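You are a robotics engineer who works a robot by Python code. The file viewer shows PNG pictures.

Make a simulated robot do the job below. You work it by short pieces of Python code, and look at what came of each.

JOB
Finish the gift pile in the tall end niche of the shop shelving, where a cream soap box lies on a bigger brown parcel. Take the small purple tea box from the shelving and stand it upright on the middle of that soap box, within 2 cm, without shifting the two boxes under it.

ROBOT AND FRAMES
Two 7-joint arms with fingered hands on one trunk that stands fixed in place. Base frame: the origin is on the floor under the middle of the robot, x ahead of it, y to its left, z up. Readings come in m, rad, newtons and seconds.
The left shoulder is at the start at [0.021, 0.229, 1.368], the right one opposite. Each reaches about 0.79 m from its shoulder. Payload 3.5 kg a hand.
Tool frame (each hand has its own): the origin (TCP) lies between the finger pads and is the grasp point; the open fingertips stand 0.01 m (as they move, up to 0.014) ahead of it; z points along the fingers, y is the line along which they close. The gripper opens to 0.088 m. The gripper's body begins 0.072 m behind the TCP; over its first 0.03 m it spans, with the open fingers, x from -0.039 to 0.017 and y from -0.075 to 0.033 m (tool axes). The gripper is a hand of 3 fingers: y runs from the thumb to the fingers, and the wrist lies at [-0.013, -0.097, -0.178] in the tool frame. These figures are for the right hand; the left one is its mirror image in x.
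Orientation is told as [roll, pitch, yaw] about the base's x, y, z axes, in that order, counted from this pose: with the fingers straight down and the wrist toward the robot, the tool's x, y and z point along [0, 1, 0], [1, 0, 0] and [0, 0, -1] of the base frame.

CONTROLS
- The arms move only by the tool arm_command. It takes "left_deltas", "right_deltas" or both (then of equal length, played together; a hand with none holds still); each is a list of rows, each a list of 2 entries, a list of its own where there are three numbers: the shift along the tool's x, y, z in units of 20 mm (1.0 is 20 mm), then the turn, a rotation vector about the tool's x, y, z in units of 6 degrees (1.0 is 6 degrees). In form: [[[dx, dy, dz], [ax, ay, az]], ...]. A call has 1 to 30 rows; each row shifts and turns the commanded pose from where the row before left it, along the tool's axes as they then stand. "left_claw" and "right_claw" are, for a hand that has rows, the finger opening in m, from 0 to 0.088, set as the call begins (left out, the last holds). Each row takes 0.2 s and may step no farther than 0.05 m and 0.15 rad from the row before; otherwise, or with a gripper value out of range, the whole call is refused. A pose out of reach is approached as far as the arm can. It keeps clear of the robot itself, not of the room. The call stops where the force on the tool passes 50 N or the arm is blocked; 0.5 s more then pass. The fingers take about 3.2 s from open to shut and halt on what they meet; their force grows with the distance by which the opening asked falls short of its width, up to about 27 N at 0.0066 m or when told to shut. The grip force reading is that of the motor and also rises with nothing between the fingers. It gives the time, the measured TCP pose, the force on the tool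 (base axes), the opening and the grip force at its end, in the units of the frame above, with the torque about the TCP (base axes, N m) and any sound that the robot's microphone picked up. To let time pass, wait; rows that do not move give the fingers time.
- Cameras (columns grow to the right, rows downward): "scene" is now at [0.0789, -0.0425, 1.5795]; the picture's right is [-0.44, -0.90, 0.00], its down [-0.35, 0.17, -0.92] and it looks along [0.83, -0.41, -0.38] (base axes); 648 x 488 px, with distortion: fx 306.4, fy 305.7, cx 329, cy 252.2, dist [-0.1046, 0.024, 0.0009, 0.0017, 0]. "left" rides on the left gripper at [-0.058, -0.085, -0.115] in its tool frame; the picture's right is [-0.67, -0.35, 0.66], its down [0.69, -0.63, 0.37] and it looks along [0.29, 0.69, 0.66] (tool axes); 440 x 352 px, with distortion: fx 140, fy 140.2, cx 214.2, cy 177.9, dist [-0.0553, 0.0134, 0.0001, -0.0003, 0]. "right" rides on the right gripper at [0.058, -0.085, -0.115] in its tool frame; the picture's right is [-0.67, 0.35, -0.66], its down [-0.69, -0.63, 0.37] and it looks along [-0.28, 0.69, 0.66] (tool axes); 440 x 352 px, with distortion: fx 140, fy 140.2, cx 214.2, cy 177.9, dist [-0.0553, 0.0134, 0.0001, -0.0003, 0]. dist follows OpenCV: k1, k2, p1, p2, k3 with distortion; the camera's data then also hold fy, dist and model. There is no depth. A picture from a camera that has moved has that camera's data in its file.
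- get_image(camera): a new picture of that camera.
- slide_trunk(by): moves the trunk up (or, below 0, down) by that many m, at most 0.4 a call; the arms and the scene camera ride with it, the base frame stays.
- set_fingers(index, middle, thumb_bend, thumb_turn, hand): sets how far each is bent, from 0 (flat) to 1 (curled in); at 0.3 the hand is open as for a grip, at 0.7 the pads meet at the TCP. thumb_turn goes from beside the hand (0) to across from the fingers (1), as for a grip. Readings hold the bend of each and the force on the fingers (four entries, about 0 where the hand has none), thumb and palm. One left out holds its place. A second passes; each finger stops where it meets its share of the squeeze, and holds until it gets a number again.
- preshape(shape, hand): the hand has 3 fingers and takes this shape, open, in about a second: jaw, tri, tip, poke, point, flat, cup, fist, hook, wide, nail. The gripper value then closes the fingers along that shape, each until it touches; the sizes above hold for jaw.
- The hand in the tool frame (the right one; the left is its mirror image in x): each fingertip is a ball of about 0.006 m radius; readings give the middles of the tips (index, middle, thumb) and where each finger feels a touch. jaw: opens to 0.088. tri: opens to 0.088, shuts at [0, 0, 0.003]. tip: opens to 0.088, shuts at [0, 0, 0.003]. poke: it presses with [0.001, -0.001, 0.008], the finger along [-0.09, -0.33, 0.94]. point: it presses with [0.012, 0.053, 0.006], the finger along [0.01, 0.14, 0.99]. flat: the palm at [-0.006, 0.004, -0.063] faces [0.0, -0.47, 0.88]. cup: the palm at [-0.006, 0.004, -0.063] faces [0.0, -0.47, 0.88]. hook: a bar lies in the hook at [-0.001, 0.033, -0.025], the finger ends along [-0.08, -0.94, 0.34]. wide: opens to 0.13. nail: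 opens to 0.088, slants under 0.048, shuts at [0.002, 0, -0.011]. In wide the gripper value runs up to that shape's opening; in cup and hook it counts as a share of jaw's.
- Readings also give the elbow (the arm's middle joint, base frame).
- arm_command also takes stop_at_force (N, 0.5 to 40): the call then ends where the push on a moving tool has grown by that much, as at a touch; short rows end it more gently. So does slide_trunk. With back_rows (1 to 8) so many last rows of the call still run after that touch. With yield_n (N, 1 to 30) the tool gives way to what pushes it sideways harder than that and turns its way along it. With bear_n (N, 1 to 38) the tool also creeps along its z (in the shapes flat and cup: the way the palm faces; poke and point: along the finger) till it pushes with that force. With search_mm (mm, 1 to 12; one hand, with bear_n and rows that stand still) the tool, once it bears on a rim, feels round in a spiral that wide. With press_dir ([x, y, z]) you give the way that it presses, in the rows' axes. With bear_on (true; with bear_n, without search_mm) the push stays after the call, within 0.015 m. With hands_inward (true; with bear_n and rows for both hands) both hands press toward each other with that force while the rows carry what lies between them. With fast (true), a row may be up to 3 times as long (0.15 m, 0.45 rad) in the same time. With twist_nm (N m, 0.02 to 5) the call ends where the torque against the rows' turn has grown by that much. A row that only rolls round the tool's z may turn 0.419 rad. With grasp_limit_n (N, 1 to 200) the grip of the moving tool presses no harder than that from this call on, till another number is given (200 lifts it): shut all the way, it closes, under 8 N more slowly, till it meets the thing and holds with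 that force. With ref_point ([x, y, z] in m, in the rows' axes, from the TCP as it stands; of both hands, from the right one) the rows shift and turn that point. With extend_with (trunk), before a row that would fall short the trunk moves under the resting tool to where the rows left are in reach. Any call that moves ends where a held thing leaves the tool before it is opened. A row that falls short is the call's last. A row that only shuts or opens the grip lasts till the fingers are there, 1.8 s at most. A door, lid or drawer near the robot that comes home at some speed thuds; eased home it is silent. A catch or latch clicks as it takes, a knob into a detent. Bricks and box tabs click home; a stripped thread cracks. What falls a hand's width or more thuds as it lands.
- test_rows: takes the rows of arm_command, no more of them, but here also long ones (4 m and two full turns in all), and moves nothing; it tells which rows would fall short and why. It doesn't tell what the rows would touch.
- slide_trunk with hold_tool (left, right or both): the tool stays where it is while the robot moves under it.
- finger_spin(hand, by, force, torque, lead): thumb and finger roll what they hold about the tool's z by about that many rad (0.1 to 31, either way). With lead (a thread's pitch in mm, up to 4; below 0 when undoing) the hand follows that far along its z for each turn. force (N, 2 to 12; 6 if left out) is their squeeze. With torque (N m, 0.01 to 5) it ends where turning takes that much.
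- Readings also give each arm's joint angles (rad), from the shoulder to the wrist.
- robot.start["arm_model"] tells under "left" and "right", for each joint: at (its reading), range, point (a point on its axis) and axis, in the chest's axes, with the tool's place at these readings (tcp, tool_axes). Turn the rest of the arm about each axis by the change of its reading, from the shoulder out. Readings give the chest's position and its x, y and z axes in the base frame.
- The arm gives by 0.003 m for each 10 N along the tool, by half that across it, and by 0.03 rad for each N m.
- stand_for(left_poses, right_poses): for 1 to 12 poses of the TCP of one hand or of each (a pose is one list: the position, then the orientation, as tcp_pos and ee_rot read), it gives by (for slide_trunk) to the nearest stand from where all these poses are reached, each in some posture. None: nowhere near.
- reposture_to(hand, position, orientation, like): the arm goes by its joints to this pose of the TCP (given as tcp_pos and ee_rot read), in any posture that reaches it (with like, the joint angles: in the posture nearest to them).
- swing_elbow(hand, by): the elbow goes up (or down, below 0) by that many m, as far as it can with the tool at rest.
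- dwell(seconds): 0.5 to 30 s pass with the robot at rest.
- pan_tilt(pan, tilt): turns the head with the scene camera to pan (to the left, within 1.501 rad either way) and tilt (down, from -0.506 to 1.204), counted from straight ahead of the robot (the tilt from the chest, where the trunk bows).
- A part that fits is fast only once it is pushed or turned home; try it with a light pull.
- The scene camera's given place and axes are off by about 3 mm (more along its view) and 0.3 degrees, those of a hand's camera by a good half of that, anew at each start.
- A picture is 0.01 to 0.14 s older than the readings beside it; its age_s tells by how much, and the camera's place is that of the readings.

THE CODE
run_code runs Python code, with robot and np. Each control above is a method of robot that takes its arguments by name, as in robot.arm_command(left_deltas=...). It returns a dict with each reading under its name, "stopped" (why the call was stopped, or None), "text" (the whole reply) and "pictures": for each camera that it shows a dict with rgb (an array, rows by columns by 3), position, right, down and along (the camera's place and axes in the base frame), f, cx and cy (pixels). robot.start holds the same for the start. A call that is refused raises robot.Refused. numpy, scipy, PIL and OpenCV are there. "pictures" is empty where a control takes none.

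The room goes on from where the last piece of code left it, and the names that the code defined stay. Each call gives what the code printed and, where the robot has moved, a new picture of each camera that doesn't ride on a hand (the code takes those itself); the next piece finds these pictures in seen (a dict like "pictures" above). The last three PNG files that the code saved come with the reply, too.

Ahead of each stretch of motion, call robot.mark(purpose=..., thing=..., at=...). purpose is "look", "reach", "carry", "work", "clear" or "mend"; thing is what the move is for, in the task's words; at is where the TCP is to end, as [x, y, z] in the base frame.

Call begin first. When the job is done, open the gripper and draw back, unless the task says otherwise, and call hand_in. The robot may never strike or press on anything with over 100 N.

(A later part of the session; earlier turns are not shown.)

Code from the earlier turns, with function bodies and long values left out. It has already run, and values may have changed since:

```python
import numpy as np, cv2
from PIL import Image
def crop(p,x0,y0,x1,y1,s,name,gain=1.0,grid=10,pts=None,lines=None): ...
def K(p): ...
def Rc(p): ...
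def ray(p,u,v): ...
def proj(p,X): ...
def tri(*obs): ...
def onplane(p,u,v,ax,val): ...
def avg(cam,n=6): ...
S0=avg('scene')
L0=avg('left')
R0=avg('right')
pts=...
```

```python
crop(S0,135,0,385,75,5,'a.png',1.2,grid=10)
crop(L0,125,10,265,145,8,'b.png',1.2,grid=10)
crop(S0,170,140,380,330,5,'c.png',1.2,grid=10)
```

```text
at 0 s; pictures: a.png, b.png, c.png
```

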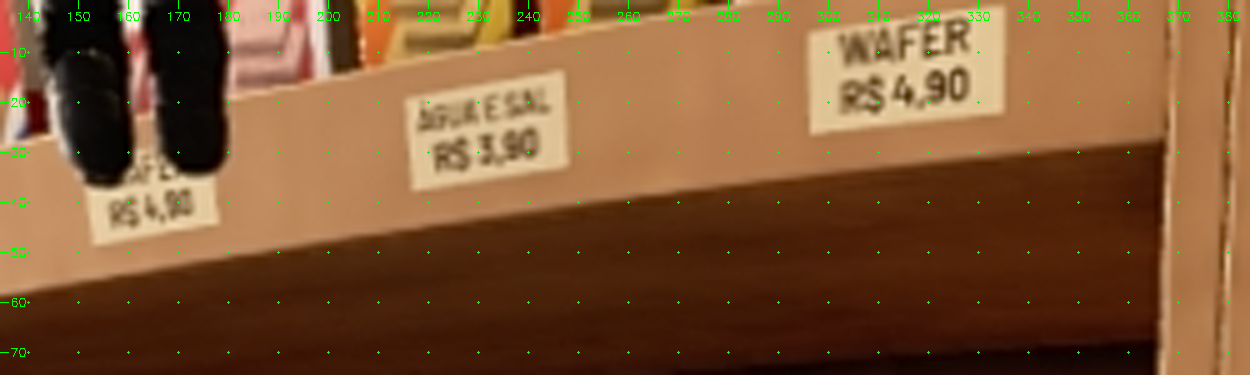

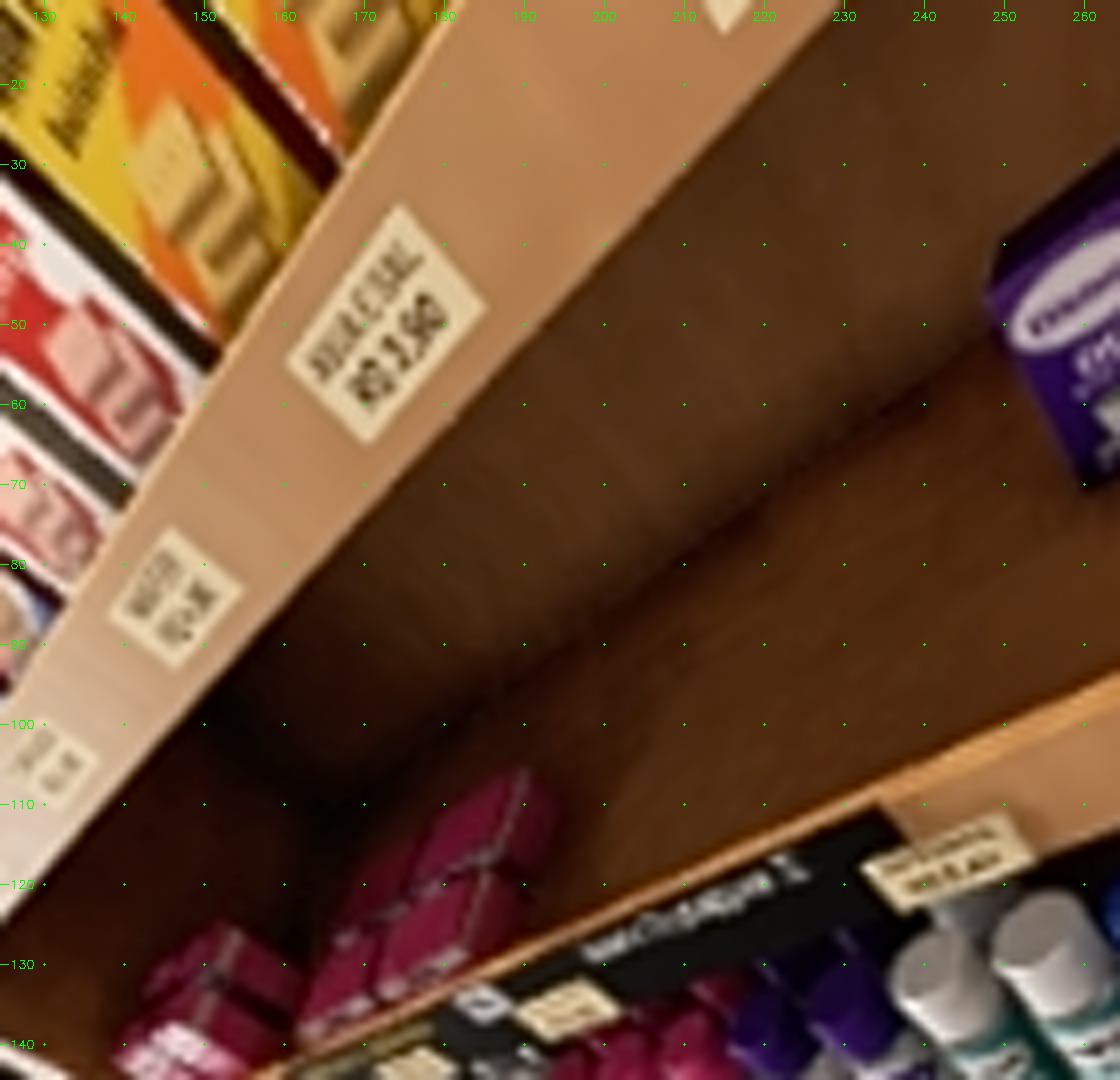

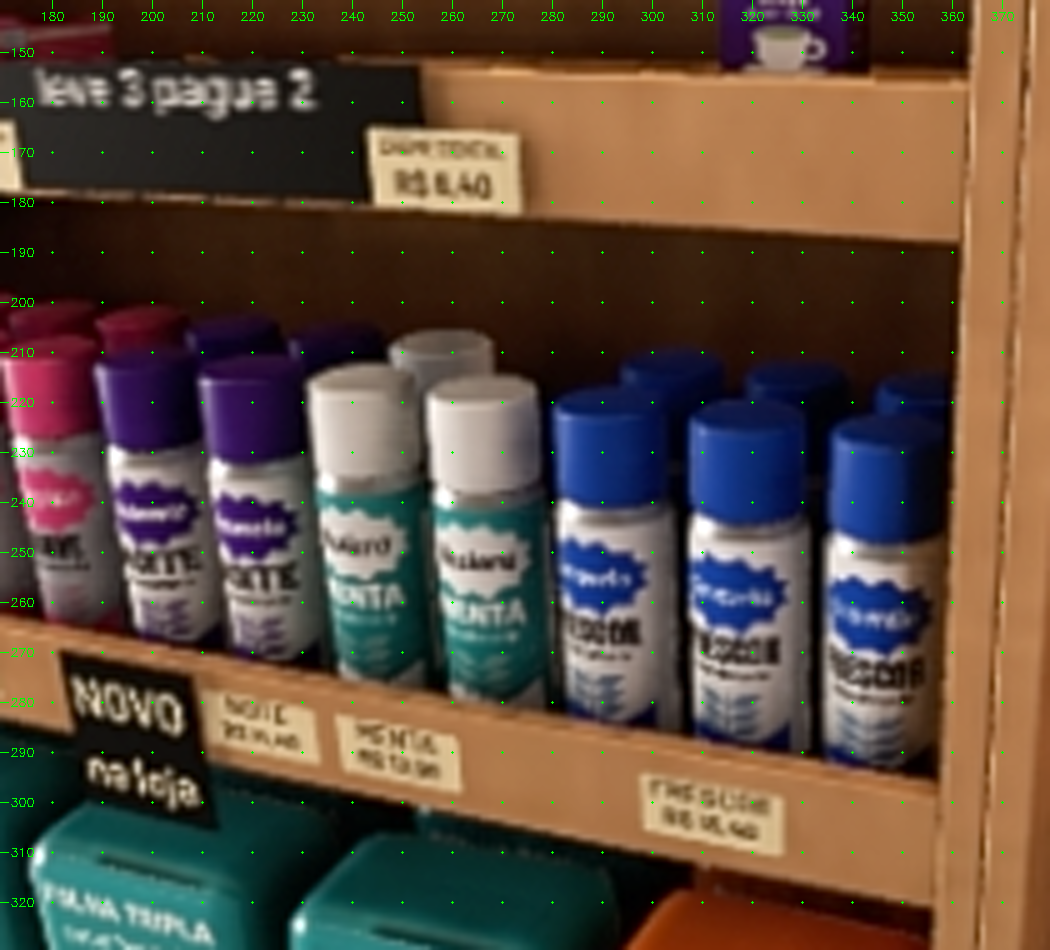

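```python
from scipy.optimize import least_squares
from scipy.spatial.transform import Rotation as Rot
S0['cam']='scene';L0['cam']='left';R0['cam']='right'
pts.update({
'ag TL':[(S0,215.3,19.2),(L0,160.1,54.8)],
'ag TR':[(S0,247,13.7),(L0,174.4,34.7)],
'ag BR':[(S0,248.2,32.8),(L0,185.3,47.8)],
'ag BL':[(S0,216.8,37.8),(L0,170.3,65.2)],
'wf2 BL':[(S0,153,48.7),(L0,146.4,93.3)],
'wf2 BR':[(S0,178.2,44.2),(L0,154.9,83.3)],
'wf BL':[(S0,296.3,26.3),(L0,215,13.8),(R0,243,50.5)],
'wf TL':[(S0,296,6),(R0,252.7,40.5)],
'wf TR':[(S0,335,0.8),(R0,262.7,60.3)],
'wf BR':[(S0,335.1,22.2),(R0,252,70.3)],
'up lip bot R':[(S0,367.2,27.4),(R0,254.8,90)],
'cr TL':[(S0,243,165),(L0,232,117.6)],
'cr TR':[(S0,273.3,166.2),(L0,250.2,110.8)],
'cr BR':[(S0,274,182.4),(L0,254.2,117.4)],
'cr BL':[(S0,244,180.6),(L0,236.6,123.7)],
})
pts['lip top R'].append((R0,201.5,138.5)); pts['lip bot R'].append((R0,191.5,148))
def corr(p,c):
    q=dict(p); R=Rc(p); U,_,V=np.linalg.svd(R); R=U@V
    q['position']=np.array(p['position'])+R@c[:3]
    R2=R@Rot.from_rotvec(c[3:6]).as_matrix()
    q['right'],q['down'],q['along']=R2.T
    q['cx']=p['cx']+c[6]; q['cy']=p['cy']+c[6]
    return q
cams=['scene','left','right']
def BA(pts,known=[],verbose=True):
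    names=list(pts)
    x0=np.r_[np.zeros(19),np.concatenate([tri(*pts[k])[0] for k in names])]
    def C(x): return {c:np.r_[x[6*i:6*i+6],x[18]] for i,c in enumerate(cams)}
    def res(x):
        cs=C(x); r=[x[18]/0.4]
        for c,s in zip(cams,[1,.6,.6]):
            r+=list(cs[c][:3]/(np.array([.003,.003,.005])*s))+list(cs[c][3:6]/(0.0052*s))
        cache={}
        def cp(p):
            if id(p) not in cache: cache[id(p)]=corr(p,cs[p['cam']])
            return cache[id(p)]
        for i,k in enumerate(names):
            X=x[19+3*i:22+3*i]
            for p,u,v in pts[k]: r+=list((proj(cp(p),X)-[u,v])/0.4)
        for X,p,u,v,s in known: r+=list((proj(cp(p),X)-[u,v])/s)
        return np.array(r)
    s=least_squares(res,x0,loss='soft_l1',x_scale=0.01)
    return C(s.x),{k:s.x[19+3*i:22+3*i] for i,k in enumerate(names)},s
Rdown=np.array([[0,1,0],[1,0,0],[0,0,-1.]]).T
def R_of(rpy): return Rot.from_euler('xyz',rpy).as_matrix()@Rdown
def rpy_of(R): return Rot.from_matrix(R@Rdown.T).as_euler('xyz')
st=robot.start
def tips(r,h): return np.array(r[h+'_tcp_pos'])+np.array(r[h+'_fingertips'])@R_of(r[h+'_ee_rot']).T
for h in ['left','right']:
    print([proj(S0,t) for t in tips(st,h)])
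CS,PX,s=BA(pts)
print(CS, np.sqrt(np.mean(s.fun**2)))
fr=np.array([PX[k] for k in PX if k.split()[0] in('ag','wf','wf2','cr')])
c=fr[:,:2].mean(0);U,_,V=np.linalg.svd(fr[:,:2]-c); d=V[0]*np.sign(V[0][0]); print(d,np.degrees(np.arctan2(d[1],d[0])))
uu=np.r_[d,0]; nn=np.array([d[1],-d[0],0]); zz=np.array([0,0,1.]); F=np.array([nn,uu,zz]).T
for k in PX: print(k,PX[k],F.T@PX[k])
```

```text
[array([169.3667,  26.6203]), array([150.7543,  27.0629]), array([157.5117, -30.513 ])]
[array([504.7363,  46.9516]), array([511.4367,  50.946 ]), array([626.254 ,  22.4579])]
{'scene': array([-0.0034, -0.0007,  0.0004, -0.0013, -0.0072,  0.0036,  0.0157]), 'left': array([ 0.0016,  0.0005,  0.0019,  0.0007,  0.0024, -0.0004,  0.0157]), 'right': array([ 0.0011, -0.0001, -0.003 ,  0.0007,  0.0001,  0.0002,  0.0157])} 0.5648523494630626
[0.706  0.7082] 45.08871497021202
tea TL [ 0.7283 -0.3181  1.5965] [0.7403 0.2889 1.5965]
tea TR [ 0.685  -0.3587  1.5957] [0.7383 0.2296 1.5957]
tea TRback [ 0.7053 -0.3808  1.5963] [0.7683 0.2283 1.5963]
tea logo [ 0.7055 -0.3383  1.5782] [0.7385 0.2585 1.5782]
tea cup [ 0.7062 -0.3371  1.5405] [0.7381 0.2599 1.5405]
lip top R [ 0.5104 -0.3096  1.5345] [0.5801 0.1411 1.5345]
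lip bot R [ 0.509  -0.308   1.4842] [0.5779 0.1413 1.4842]
soap L [ 0.5188 -0.4875  1.2676] [0.7117 0.021  1.2676]
soap B [ 0.5356 -0.5743  1.2673] [ 0.7847 -0.0286  1.2673]
soap R [ 0.4785 -0.5835  1.2676] [ 0.7508 -0.0754  1.2676]
soap F [ 0.4642 -0.5014  1.2624] [ 0.6827 -0.0274  1.2624]
soap Fbot [ 0.463  -0.4992  1.2331] [ 0.6803 -0.0266  1.2331]
parcel FL [ 0.47   -0.408   1.2308] [0.6209 0.0429 1.2308]
parcel FR [ 0.3857 -0.4898  1.233 ] [ 0.6189 -0.0746  1.233 ]
parcel BL [ 0.5799 -0.5169  1.2329] [0.7756 0.0434 1.2329]
parcel FLbot [ 0.4731 -0.4094  1.1202] [0.6241 0.0441 1.1202]
parcel FRbot [ 0.3869 -0.4916  1.1234] [ 0.6211 -0.075   1.1234]
niche FL [ 0.4856 -0.3355  1.1228] [0.5807 0.1052 1.1228]
ag TL [ 0.688  -0.1262  1.7568] [0.5764 0.3964 1.7568]
ag TR [ 0.6446 -0.1699  1.7565] [0.5765 0.3347 1.7565]
ag BR [ 0.645  -0.1701  1.7289] [0.5769 0.3349 1.7289]
ag BL [ 0.6896 -0.1263  1.729 ] [0.5776 0.3975 1.729 ]
wf2 BL [ 0.7942 -0.0217  1.7298] [0.5778 0.5453 1.7298]
wf2 BR [ 0.7494 -0.0657  1.7293] [0.5772 0.4826 1.7293]
wf BL [ 0.5842 -0.2302  1.7286] [0.5762 0.2495 1.7286]
wf TL [ 0.584  -0.2307  1.7557] [0.5764 0.2489 1.7557]
wf TR [ 0.5418 -0.2746  1.7556] [0.5776 0.188  1.7556]
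wf BR [ 0.5432 -0.2752  1.7285] [0.579  0.1886 1.7285]
up lip bot R [ 0.5086 -0.3085  1.7174] [0.578  0.1405 1.7174]
cr TL [ 0.6648 -0.1483  1.5157] [0.5755 0.3644 1.5157]
cr TR [ 0.6178 -0.1926  1.5152] [0.5735 0.2998 1.5152]
cr BR [ 0.6191 -0.1921  1.4864] [0.5741 0.3011 1.4864]
cr BL [ 0.6632 -0.1469  1.4873] [0.5734 0.3642 1.4873]
at 0 s; pictures: none, as the robot has not moved
```

```python
def cc(p): return corr(p,CS[p['cam']])
def onS(p,u,v,ax,val):
    o,d=ray(cc(p),u,v); o=F.T@o; d=F.T@d; return o+d*(val-o[ax])/d[ax]
print('tea BL',onS(L0,260.3,71,0,0.739),'BR',onS(L0,278.3,61,0,0.739))
print('tea top back L',onS(L0,249.5,39.3,2,1.596),onS(L0,269.3,24.2,2,1.596),onS(L0,247.6,46,2,1.596),onS(L0,267.7,31.5,2,1.596))
print('side',onS(S0,344,125,1,0.229),onS(S0,339.5,125,1,0.229))
print('niche FR',onS(S0,489.3,388.3,0,0.579),onS(S0,563,120,0,0.579),onS(S0,572,143,0,0.579))
print('niche back',onS(S0,395,287,2,1.122),onS(S0,475,298,2,1.122), onS(S0,412,80,1,0.105))
print('shelf back',onS(L0,280,29,2,1.515),onS(L0,240,60,2,1.515))
print('lip back',onS(L0,280,86.2,2,1.535),onS(L0,280,89.5,2,1.535))
print('upper shelf back',onS(S0,330,70,0,0.85))
for k in ['soap L','soap B','soap R','soap F']:
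    print(k,[onS(*o,2,1.266) for o in pts[k]])
def Rg(theta,phi,sign):
    # theta: yaw to left of n ; phi: pitch down ; sign=+1 -> y=+u (thumb right)
    t,f=np.radians(theta),np.radians(phi)
    z=np.array([np.cos(t)*np.cos(f),np.sin(t)*np.cos(f),-np.sin(f)]); y=sign*np.array([-np.sin(t),np.cos(t),0]); x=np.cross(y,z)
    return F@np.array([x,y,z]).T
G=F@np.array([0.754,0.259,1.57]); PL=F@np.array([0.733,-0.028,1.322])
for sign in (1,-1):
  for th in (-20,-10,0,10,20,30):
    out=[]
    for ph in (0,15,30):
        r=robot.stand_for(right_poses=[list(G)+list(rpy_of(Rg(th,ph,sign)))])
        out.append(r.get('by'))
    print(sign,th,out)
print(r)
```

```text
tea BL [0.739  0.2888 1.5134] BR [0.739  0.2318 1.5124]
tea top back L [0.7725 0.2877 1.596 ] [0.7691 0.2282 1.596 ] [0.7415 0.2891 1.596 ] [0.7374 0.2294 1.596 ]
side [0.7702 0.229  1.5839] [0.7368 0.229  1.5837]
niche FR [ 0.579  -0.1249  1.1216] [ 0.579  -0.1294  1.5962] [ 0.579  -0.1467  1.5676]
niche back [0.9247 0.1046 1.122 ] [ 0.9303 -0.1272  1.122 ] [0.9354 0.105  1.6922]
shelf back [0.9079 0.2367 1.515 ] [0.8917 0.3952 1.515 ]
lip back [0.5928 0.2102 1.535 ] [0.5812 0.2095 1.535 ]
upper shelf back [0.85   0.2883 1.7095]
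soap L [array([0.7147, 0.0215, 1.266 ]), array([0.7139, 0.0206, 1.266 ]), array([0.711 , 0.0198, 1.266 ])]
soap B [array([ 0.7882, -0.0287,  1.266 ]), array([ 0.7859, -0.0289,  1.266 ]), array([ 0.7855, -0.0303,  1.266 ])]
soap R [array([ 0.7549, -0.0768,  1.266 ]), array([ 0.7524, -0.0758,  1.266 ])]
soap F [array([ 0.6756, -0.0267,  1.266 ]), array([ 0.6794, -0.0266,  1.266 ]), array([ 0.6819, -0.0251,  1.266 ])]
1 -20 [None, None, None]
1 -10 [0.0, None, None]
1 0 [0.0, None, None]
1 10 [0.0, None, None]
1 20 [0.0, None, None]
1 30 [None, None, None]
-1 -20 [None, None, None]
-1 -10 [None, None, None]
-1 0 [None, None, None]
-1 10 [None, None, None]
-1 20 [None, None, None]
-1 30 [None, None, None]
{'stopped': None, 'text': 'by: None', 'by': None, 'pictures': {}}
at 0 s; pictures: scene
```

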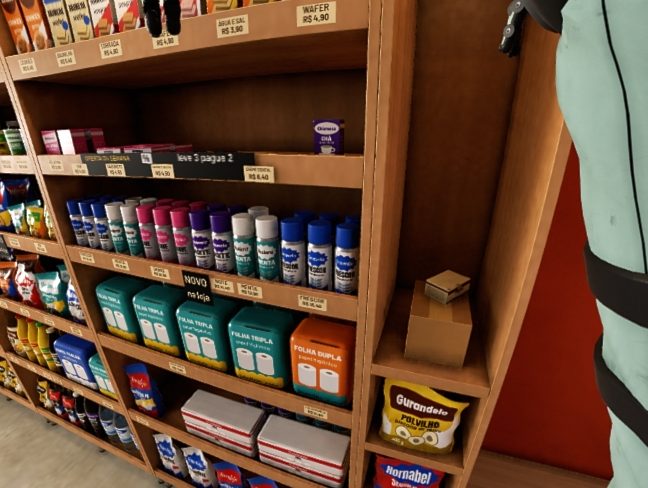

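```python
AM=robot.start['arm_model']
def rod(a,t):
    Kx=np.array([[0,-a[2],a[1]],[a[2],0,-a[0]],[-a[1],a[0],0]]); return np.eye(3)+np.sin(t)*Kx+(1-np.cos(t))*Kx@Kx
MM={h:dict(at=np.array(AM[h]['at']),pt=np.array(AM[h]['point']),ax=np.array([np.array(a)/np.linalg.norm(a) for a in AM[h]['axis']]),tcp=np.array(AM[h]['tcp']),R=np.array(AM[h]['tool_axes']).T,rg=np.array(AM[h]['range'])) for h in AM}
CH0=(np.array(st['chest position']),np.array(st['chest axes']).T)
def fk(q,ch=CH0,h='right'):
    m=MM[h]; R=ch[1].copy(); t=ch[0].copy(); P=[]
    for i in range(7):
        p=R@m['pt'][i]+t; P.append(p)
        R=R@rod(m['ax'][i],q[i]-m['at'][i]); t=p-R@m['pt'][i]
    return R@m['tcp']+t,R@m['R'],np.array(P)
q0=np.array(st['right_joint angles'])
p,R,P=fk(q0); print(p,R,P, 'wrist tool',R.T@(P[5]-p), R.T@(P[6]-p))
print('shoulder in shelf frame',P@F)
def ik(p,R,qs,ch=CH0,h='right',w=1e-3):
    rg=MM[h]['rg']
    def res(q):
        a,B,_=fk(q,ch,h); return np.r_[a-p,0.2*Rot.from_matrix(B@R.T).as_rotvec(),w*(q-qs)]
    s=least_squares(res,np.clip(qs,rg[:,0]+.011,rg[:,1]-.011),bounds=(rg[:,0]+.01,rg[:,1]-.01),max_nfev=60)
    return s.x,np.linalg.norm(s.fun[:6])
CH1=(CH0[0]+[0,0,0.05],CH0[1])
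rng=np.random.default_rng(0)
import time;t0=time.time()
for sign,th,ph in [(1,0,0),(1,-10,0),(1,-10,15),(1,-15,20),(1,-10,30),(-1,20,0),(-1,30,0),(-1,40,0)]:
    Rr=Rg(th,ph,sign); best=[]
    for i in range(6):
        q,e=ik(G,Rr,rng.uniform(MM['right']['rg'][:,0],MM['right']['rg'][:,1]),CH1); best.append((e,q))
    best.sort(key=lambda a:a[0])
    print(sign,th,ph)
    for e,q in best[:3]:
        P=fk(q,CH1)[2]; print('  ',round(e,4),q.round(2),'sh',(P[1]@F).round(3),'el',(P[3]@F).round(3),'wr',(P[5]@F).round(3))
print(time.time()-t0)
```

```text
[ 0.2573 -0.3543  1.6644] [[ 0.0014  1.0001  0.0013]
 [ 1.     -0.0014 -0.0008]
 [-0.0008  0.0013 -1.0001]] [[ 0.0125 -0.1724  1.3307]
 [ 0.019  -0.2283  1.3678]
 [ 0.0478 -0.1999  1.4485]
 [ 0.1157 -0.161   1.6465]
 [ 0.1356 -0.2148  1.7234]
 [ 0.1602 -0.3667  1.8422]
 [ 0.1933 -0.3668  1.7983]] wrist tool [-0.0127 -0.0969 -0.1779] [-0.0127 -0.0638 -0.134 ]
shoulder in shelf frame [[ 0.1306 -0.1133  1.3307]
 [ 0.1747 -0.1483  1.3678]
 [ 0.1751 -0.1078  1.4485]
 [ 0.1956 -0.0324  1.6465]
 [ 0.2477 -0.0563  1.7234]
 [ 0.3723 -0.1466  1.8422]
 [ 0.3958 -0.1233  1.7983]]
1 0 0
   0.0 [ 2.14  0.03  2.1   1.14 -0.45 -0.66 -2.72] sh [ 0.184 -0.143  1.41 ] el [0.298 0.109 1.533] wr [0.576 0.162 1.583]
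   0.0 [1.36 0.4  0.25 1.12 2.85 1.1  1.35] sh [ 0.189 -0.144  1.396] el [0.432 0.034 1.37 ] wr [0.576 0.162 1.583]
   0.0001 [ 1.59  1.   -0.98  1.14 -2.85  0.87  2.29] sh [ 0.188 -0.143  1.4  ] el [ 0.477 -0.082  1.469] wr [0.576 0.162 1.583]
1 -10 0
   0.0 [ 1.62  0.9  -0.99  1.06  0.63 -1.07 -0.23] sh [ 0.188 -0.142  1.401] el [ 0.469 -0.053  1.47 ] wr [0.562 0.194 1.583]
   0.0 [ 2.28  0.79 -2.49  1.06 -2.49  0.62 -2.99] sh [ 0.182 -0.143  1.412] el [ 0.392 -0.037  1.602] wr [0.562 0.195 1.583]
   0.0 [ 2.28  0.79 -2.49  1.06 -2.49  0.62 -2.99] sh [ 0.182 -0.143  1.412] el [ 0.392 -0.037  1.602] wr [0.562 0.195 1.583]
1 -10 15
   0.0 [1.62 0.24 0.61 0.86 2.32 1.22 1.41] sh [ 0.188 -0.142  1.401] el [0.392 0.078 1.435] wr [0.571 0.193 1.628]
   0.0 [2.15 0.11 2.07 0.87 1.47 0.6  1.13] sh [ 0.184 -0.143  1.41 ] el [0.314 0.095 1.544] wr [0.571 0.193 1.628]
   0.0 [ 1.71  0.83 -0.92  0.86 -2.85  1.17  2.16] sh [ 0.188 -0.142  1.402] el [ 0.455 -0.031  1.491] wr [0.571 0.193 1.628]
1 -15 20
   0.0 [ 1.65  0.44  0.1   0.68  0.18 -1.32 -0.65] sh [ 0.188 -0.142  1.401] el [0.417 0.046 1.463] wr [0.572 0.207 1.643]
   0.0001 [ 2.24  0.66 -2.56  0.68 -1.42  0.67  2.53] sh [ 0.183 -0.143  1.412] el [ 0.382 -0.001  1.59 ] wr [0.572 0.208 1.643]
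   0.0001 [1.72 0.26 0.66 0.68 2.16 1.22 1.57] sh [ 0.188 -0.142  1.402] el [0.387 0.076 1.466] wr [0.572 0.208 1.643]
1 -10 30
   0.0 [ 1.84  0.64 -0.62  0.41 -2.85  1.24  1.89] sh [ 0.187 -0.142  1.405] el [0.417 0.015 1.523] wr [0.592 0.189 1.67 ]
   0.0001 [ 1.84  0.64 -0.62  0.41 -2.85  1.24  1.89] sh [ 0.187 -0.142  1.405] el [0.417 0.015 1.523] wr [0.592 0.189 1.67 ]
   0.0001 [2.05 0.32 1.8  0.42 1.31 1.01 1.52] sh [ 0.185 -0.142  1.408] el [0.373 0.053 1.543] wr [0.592 0.189 1.67 ]
-1 20 0
   0.0 [ 1.76  0.13  1.07  0.41  0.65  1.24 -0.82] sh [ 0.187 -0.142  1.403] el [0.362 0.098 1.461] wr [0.554 0.289 1.557]
   0.0006 [ 1.69  0.18  0.64  0.43 -1.33 -1.34  2.99] sh [ 0.188 -0.142  1.402] el [0.372 0.093 1.451] wr [0.553 0.288 1.557]
   0.0007 [ 1.69  0.18  0.61  0.43 -1.29 -1.35  2.99] sh [ 0.188 -0.142  1.402] el [0.373 0.092 1.45 ] wr [0.553 0.288 1.557]
-1 30 0
   0.0 [ 1.47  0.36 -0.03  0.82  1.87  1.47 -1.15] sh [ 0.189 -0.143  1.398] el [0.415 0.058 1.398] wr [0.552 0.254 1.557]
   0.0 [ 2.15  0.61 -2.44  0.83 -2.44  1.34 -0.24] sh [ 0.184 -0.143  1.41 ] el [0.388 0.018 1.565] wr [0.552 0.254 1.557]
   0.0 [ 1.57  0.06  0.76  0.83  1.3   1.08 -1.16] sh [ 0.188 -0.143  1.4  ] el [0.359 0.107 1.403] wr [0.552 0.254 1.557]
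-1 40 0
   0.0 [ 1.65  0.86 -1.12  1.04  2.85  1.54 -0.76] sh [ 0.188 -0.142  1.401] el [ 0.464 -0.039  1.471] wr [0.555 0.219 1.557]
   0.0001 [ 2.2   0.04  2.39  1.03 -0.65  0.3  -0.07] sh [ 0.183 -0.143  1.411] el [0.291 0.108 1.542] wr [0.555 0.219 1.557]
   0.0074 [ 2.2   0.04  2.36  1.04  2.85 -0.26  2.99] sh [ 0.183 -0.143  1.411] el [0.29  0.108 1.543] wr [0.556 0.214 1.564]
3.2397608757019043
at 0 s; pictures: none, as the robot has not moved
```

```python
def row(p0,R0_,p1,R1):
    return [list(map(float,R0_.T@(p1-p0)/0.02)),list(map(float,Rot.from_matrix(R0_.T@R1).as_rotvec()/np.radians(6)))]
cur=(np.array(st['right_tcp_pos']),R_of(st['right_ee_rot']))
for sign,th,ph in [(1,0,0),(1,-10,0),(1,-10,15),(1,-15,20),(1,-10,30),(-1,20,0),(-1,30,0),(-1,40,0)]:
    Rr=Rg(th,ph,sign); pre=G-0.22*nn
    try:
        r=robot.test_rows(right_deltas=[row(*cur,pre,Rr),row(pre,Rr,G,Rr)])
        print(sign,th,ph,r['text'])
    except robot.Refused as e: print(e)
print(r.keys())
```

```text
1 0 0 right hand would fall short: row 1, 2 (row 1: the arm would meet the robot's body; short by 0.333 m and 1.606 rad; another posture of the arm reaches the last pose; with extend_with the robot looks for a place from which the rows are in reach)
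right fingertips at the last pose, as now bent (base frame): [[0.751, -0.315, 1.567], [0.753, -0.315, 1.581], [0.681, -0.384, 1.572]]
1 -10 0 right hand would fall short: row 1, 2 (row 1: the arm would meet the robot's body; short by 0.333 m and 1.553 rad; another posture of the arm reaches the last pose; with extend_with the robot looks for a place from which the rows are in reach)
right fingertips at the last pose, as now bent (base frame): [[0.757, -0.322, 1.567], [0.758, -0.322, 1.581], [0.675, -0.378, 1.572]]
1 -10 15 right hand would fall short: row 1, 2 (row 1: the arm would meet the robot's body; short by 0.33 m and 1.309 rad; another posture of the arm reaches the last pose; with extend_with the robot looks for a place from which the rows are in reach)
right fingertips at the last pose, as now bent (base frame): [[0.756, -0.321, 1.567], [0.759, -0.324, 1.58], [0.675, -0.378, 1.572]]
1 -15 20 right hand would fall short: row 1, 2 (row 1: the arm would meet the robot's body; short by 0.329 m and 1.222 rad; no clear posture reaches the last pose from here; it does with the tool turned by [-0.262, -0.297, 0.349] rad about the base axes; with extend_with the robot looks for a place from which the rows are in reach)
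right fingertips at the last pose, as now bent (base frame): [[0.758, -0.324, 1.567], [0.762, -0.328, 1.58], [0.672, -0.374, 1.572]]
1 -10 30 right hand would fall short: row 1, 2 (row 1: the arm would meet the robot's body; short by 0.326 m and 1.1 rad; no clear posture reaches the last pose from here; it does with the tool turned by [-0.192, -0.367, 0.314] rad about the base axes; with extend_with the robot looks for a place from which the rows are in reach)
right fingertips at the last pose, as now bent (base frame): [[0.755, -0.32, 1.567], [0.76, -0.325, 1.579], [0.675, -0.378, 1.572]]
-1 20 0 right hand would fall short: row 1, 2 (row 1: the arm would meet the robot's body; short by 0.329 m and 2.182 rad; no clear posture reaches the last pose from here; it does with the tool turned by [0.0, 0.0, 0.524] rad about the base axes; with extend_with the robot looks for a place from which the rows are in reach)
right fingertips at the last pose, as now bent (base frame): [[0.696, -0.394, 1.577], [0.697, -0.395, 1.563], [0.737, -0.303, 1.572]]
-1 30 0 right hand would fall short: row 1, 2 (row 1: the arm would meet the robot's body; short by 0.326 m and 2.059 rad; another posture of the arm reaches the last pose; with extend_with the robot looks for a place from which the rows are in reach)
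right fingertips at the last pose, as now bent (base frame): [[0.705, -0.396, 1.577], [0.705, -0.397, 1.563], [0.729, -0.3, 1.572]]
-1 40 0 right hand would fall short: row 1, 2 (row 1: the arm would meet the robot's body; short by 0.323 m and 1.937 rad; another posture of the arm reaches the last pose; with extend_with the robot looks for a place from which the rows are in reach)
right fingertips at the last pose, as now bent (base frame): [[0.713, -0.397, 1.577], [0.714, -0.398, 1.563], [0.721, -0.299, 1.572]]
dict_keys(['stopped', 'text', 'right hand would fall short', 'right fingertips at the last pose, as now bent (base frame)', 'pictures'])
at 0 s; pictures: scene
```

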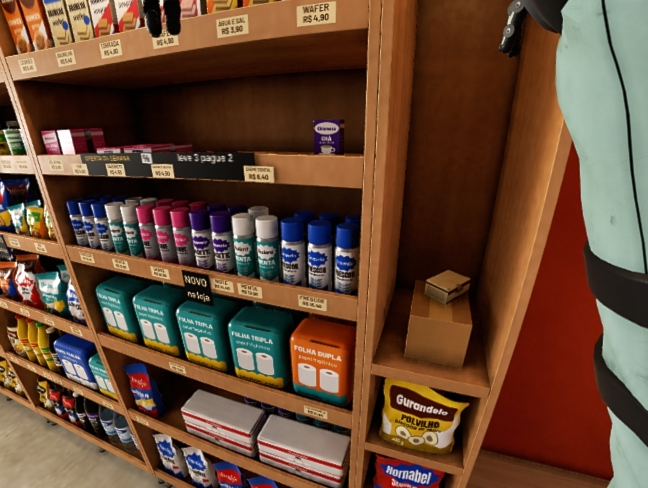

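```python
def swivel(P):
    s,e,w=P[1],P[3],P[5]; a=(w-s)/np.linalg.norm(w-s); d=-zz+a*a[2]; d/=np.linalg.norm(d); o=np.cross(d,a)
    return np.degrees(np.arctan2((e-s)@o,(e-s)@d))   # 0 = down, + = outward(right)
def ik2(p,R,sw,qs,ch=CH1):
    def res(q):
        a,B,P=fk(q,ch); return np.r_[a-p,0.2*Rot.from_matrix(B@R.T).as_rotvec(),0.001*(swivel(P)-sw),1e-5*(q-qs)]
    s=least_squares(res,qs,max_nfev=80); return s.x,np.linalg.norm(s.fun[:7])
print(swivel(fk(q0)[2]))
W={'pre':([0.54,0.20,1.61],-5,20),'mid':([0.66,0.26,1.60],-13,18),'grasp':([0.754,0.259,1.575],-13,18),'out':([0.50,0.2,1.62],-5,18),'front':([0.52,0.0,1.45],-25,18),'place':([0.733,-0.028,1.33],-25,18)}
for k,(p,th,ph) in W.items():
    print(k)
    for sw in (-60,-30,0,30,60):
        o=[]
        for qs in ([1.62,0.24,0.61,0.86,2.32,1.22,1.41],[1.65,0.44,0.1,0.68,0.18,-1.32,-0.65]):
            q,e=ik2(F@p,Rg(th,ph,1),sw,np.array(qs)); o.append(q.round(2))
        P=fk(q,CH1)[2]
        print('  ',sw,round(e,4),o[0],o[1][4:],'el',(P[3]@F).round(3),'wr',(P[5]@F).round(3))
```

```text
-126.9285460169212
pre
   -60 0.0 [ 2.1  -0.46  1.31  1.75  1.59  1.59  0.7 ] [-0.61 -1.59 -1.5 ] el [0.175 0.153 1.474] wr [0.369 0.118 1.683]
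   -30 0.0 [ 1.71 -0.24  0.71  1.74  1.67  2.05  0.73] [-0.09 -2.05 -1.03] el [0.266 0.15  1.416] wr [0.369 0.118 1.683]
   0 0.0 [1.53 0.1  0.29 1.73 1.83 2.43 0.84] [ 0.55 -2.43 -0.44] el [0.361 0.106 1.396] wr [0.369 0.118 1.683]
   30 0.0 [ 1.49  0.48 -0.07  1.72  2.22  2.55  1.17] [ 2.22 -3.74  1.17] el [0.434 0.033 1.416] wr [0.369 0.118 1.683]
   60 0.0 [ 1.59  0.86 -0.47  1.73  2.87  2.29  1.77] [ 1.4  -2.29  0.29] el [ 0.467 -0.051  1.472] wr [0.369 0.118 1.683]
mid
   -60 0.0 [ 1.97 -0.18  1.32  1.17  1.67  1.17  1.19] [-0.82 -1.17 -1.31] el [0.267 0.14  1.481] wr [0.477 0.203 1.667]
   -30 0.0 [ 1.72 -0.03  0.77  1.16  1.91  1.48  1.27] [-0.37 -1.48 -1.01] el [0.323 0.126 1.437] wr [0.477 0.203 1.667]
   0 0.0 [1.58 0.21 0.3  1.15 2.2  1.7  1.43] [ 0.1  -1.7  -0.68] el [0.382 0.089 1.421] wr [0.477 0.203 1.667]
   30 0.0 [ 1.56  0.48 -0.15  1.15  2.57  1.78  1.68] [ 0.54 -1.79 -0.36] el [0.428 0.038 1.437] wr [0.477 0.203 1.667]
   60 0.0 [ 1.66  0.74 -0.63  1.16  3.    1.71  2.  ] [ 0.91 -1.71 -0.1 ] el [ 0.45  -0.014  1.48 ] wr [0.477 0.203 1.667]
grasp
   -60 0.0 [1.88 0.12 1.3  0.75 1.78 0.99 1.37] [-0.83 -0.99 -1.24] el [0.35  0.098 1.491] wr [0.571 0.202 1.642]
   -30 0.0 [1.73 0.22 0.79 0.74 2.11 1.17 1.47] [-0.38 -1.17 -1.03] el [0.38  0.083 1.463] wr [0.571 0.202 1.642]
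   0 0.0 [1.64 0.38 0.3  0.73 2.47 1.29 1.63] [ 0.04 -1.29 -0.8 ] el [0.41  0.057 1.454] wr [0.571 0.202 1.642]
   30 0.0 [ 1.63  0.56 -0.19  0.73  2.85  1.32  1.83] [ 0.45 -1.32 -0.57] el [0.432 0.025 1.463] wr [0.571 0.202 1.642]
   60 0.0 [ 1.71  0.72 -0.71  0.74  3.26  1.25  2.06] [ 0.82 -1.25 -0.39] el [ 0.443 -0.005  1.49 ] wr [0.571 0.202 1.642]
out
   -60 0.0 [ 2.23 -0.57  1.39  1.82  1.52  1.53  0.71] [-0.73 -1.53 -1.53] el [0.132 0.148 1.478] wr [0.327 0.118 1.687]
   -30 0.0 [ 1.78 -0.36  0.73  1.8   1.56  2.03  0.7 ] [-0.22 -2.03 -1.09] el [0.228 0.157 1.42 ] wr [0.327 0.118 1.687]
   0 0.0 [ 1.57 -0.01  0.29  1.79  1.64  2.5   0.71] [ 0.47 -2.5  -0.46] el [0.33  0.124 1.4  ] wr [0.327 0.118 1.687]
   30 0.0 [ 1.53  0.38 -0.06  1.79  1.89  2.79  0.91] [ 1.89 -3.49  0.91] el [0.414 0.058 1.42 ] wr [0.327 0.118 1.687]
   60 0.0 [ 1.63  0.77 -0.43  1.8   2.62  2.53  1.57] [ 2.62 -3.75  1.57] el [ 0.457 -0.027  1.476] wr [0.327 0.118 1.687]
front
   -60 0.0 [ 1.62 -0.64  1.06  2.57  1.69  1.65  0.35] [-0.46 -1.65 -1.8 ] el [0.169 0.156 1.353] wr [ 0.329 -0.018  1.517]
   -30 0.0 [ 1.17 -0.29  0.54  2.55  1.49  2.23  0.36] [-0.07 -2.23 -1.19] el [0.276 0.117 1.269] wr [ 0.329 -0.018  1.517]
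   0 0.0021 [ 0.98  0.13  0.28  2.54  0.96  3.14 -0.03] [ 0.96 -3.14 -0.03] el [0.375 0.036 1.237] wr [ 0.329 -0.017  1.516]
   30 0.0239 [0.85 0.34 0.15 2.54 1.13 3.14 0.26] [ 1.13 -3.14  0.26] el [ 0.409 -0.026  1.221] wr [ 0.331 -0.01   1.498]
   60 0.0092 [ 0.88  1.26 -0.12  2.54  2.14  3.14  1.36] [ 2.14 -3.14  1.36] el [ 0.48  -0.226  1.373] wr [ 0.333 -0.024  1.516]
place
   -60 0.0 [ 1.25 -0.16  1.39  2.    2.49  1.35  0.46] [ 0.11 -1.35 -1.91] el [0.325 0.101 1.28 ] wr [ 0.542 -0.046  1.397]
   -30 0.0 [0.85 0.02 0.92 1.98 2.52 1.48 0.9 ] [ 0.24 -1.48 -1.39] el [0.35  0.018 1.193] wr [ 0.542 -0.046  1.397]
   0 0.0 [0.58 0.34 0.57 1.97 2.63 1.55 1.34] [ 0.4  -1.55 -0.89] el [ 0.383 -0.094  1.163] wr [ 0.542 -0.046  1.397]
   30 0.0 [0.4  0.73 0.3  1.96 2.78 1.54 1.8 ] [ 0.55 -1.54 -0.43] el [ 0.415 -0.204  1.193] wr [ 0.542 -0.046  1.397]
   60 0.0 [0.32 1.15 0.04 1.95 2.96 1.45 2.3 ] [ 0.65 -1.45 -0.01] el [ 0.436 -0.284  1.276] wr [ 0.542 -0.046  1.397]
at 0 s; pictures: none, as the robot has not moved
```

```python
G=F@np.array([0.754,0.259,1.575])
robot.mark(purpose='reach',thing='small purple tea box',at=[float(x) for x in G])
r=robot.slide_trunk(by=0.05); print(r['text'])
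def snap(cam,n=4):
    q=avg(cam,n); q['cam']=cam; return q
S1=snap('scene');L1=snap('left');R1=snap('right')
crop(S1,295,125,385,230,10,'a.png',1.5)
crop(S1,360,270,505,420,7,'b.png',1.5)
crop(L1,235,10,335,130,8,'c.png',1.5)
```

```text
t: 1.2
left_tcp_pos: [0.3426, -0.0435, 1.7124]
left_ee_rot: [0.0, 0.002, 0.0]
left_wrist_force: [0.6, 0.0, 0.1]
left_torque: [-0.02, 0.01, 0.02]
left_opening: 0.0876
left_gripper_force: 0.0
left_shape: jaw
left_bend: [0.3, 0.3, 0.3, 0.97]
left_finger forces: [0.0, 0.1, 0.0, 0.0, 0.0, 0.0]
left_fingertips: [[-0.0053, 0.0484, 0.0022], [0.0088, 0.0499, 0.0031], [-0.0003, -0.0501, 0.0014]]
left_joint angles: [2.676, 0.307, -1.241, 0.419, 2.78, -2.632, 1.836]
left_elbow: [0.1498, 0.1253, 1.6701]
right_tcp_pos: [0.2607, -0.3562, 1.7127]
right_ee_rot: [-0.001, 0.001, 0.0]
right_wrist_force: [0.4, 0.1, -0.2]
right_torque: [0.04, 0.0, 0.0]
right_opening: 0.0875
right_gripper_force: 0.1
right_shape: jaw
right_bend: [0.3, 0.3, 0.3, 0.97]
right_finger forces: [0.1, 0.0, 0.1, 0.0, 0.0, 0.0]
right_fingertips: [[0.0046, 0.0481, 0.0014], [-0.0092, 0.0497, 0.0029], [0.0003, -0.0494, 0.0011]]
right_joint angles: [2.756, 0.269, 1.494, 1.216, -0.07, 2.817, 0.834]
right_elbow: [0.1282, -0.1634, 1.6902]
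trunk travel left (down, up): [-0.455, 0.0]
chest position: [-0.0282, -0.0012, 1.3803]
chest axes: [[1.0, 0.0, -0.0015], [0.0, 1.0, 0.0003], [0.0015, -0.0003, 1.0]]
head pan, tilt: [-0.459, 0.386]
at 1 s; pictures: scene, a.png, b.png, c.png
```

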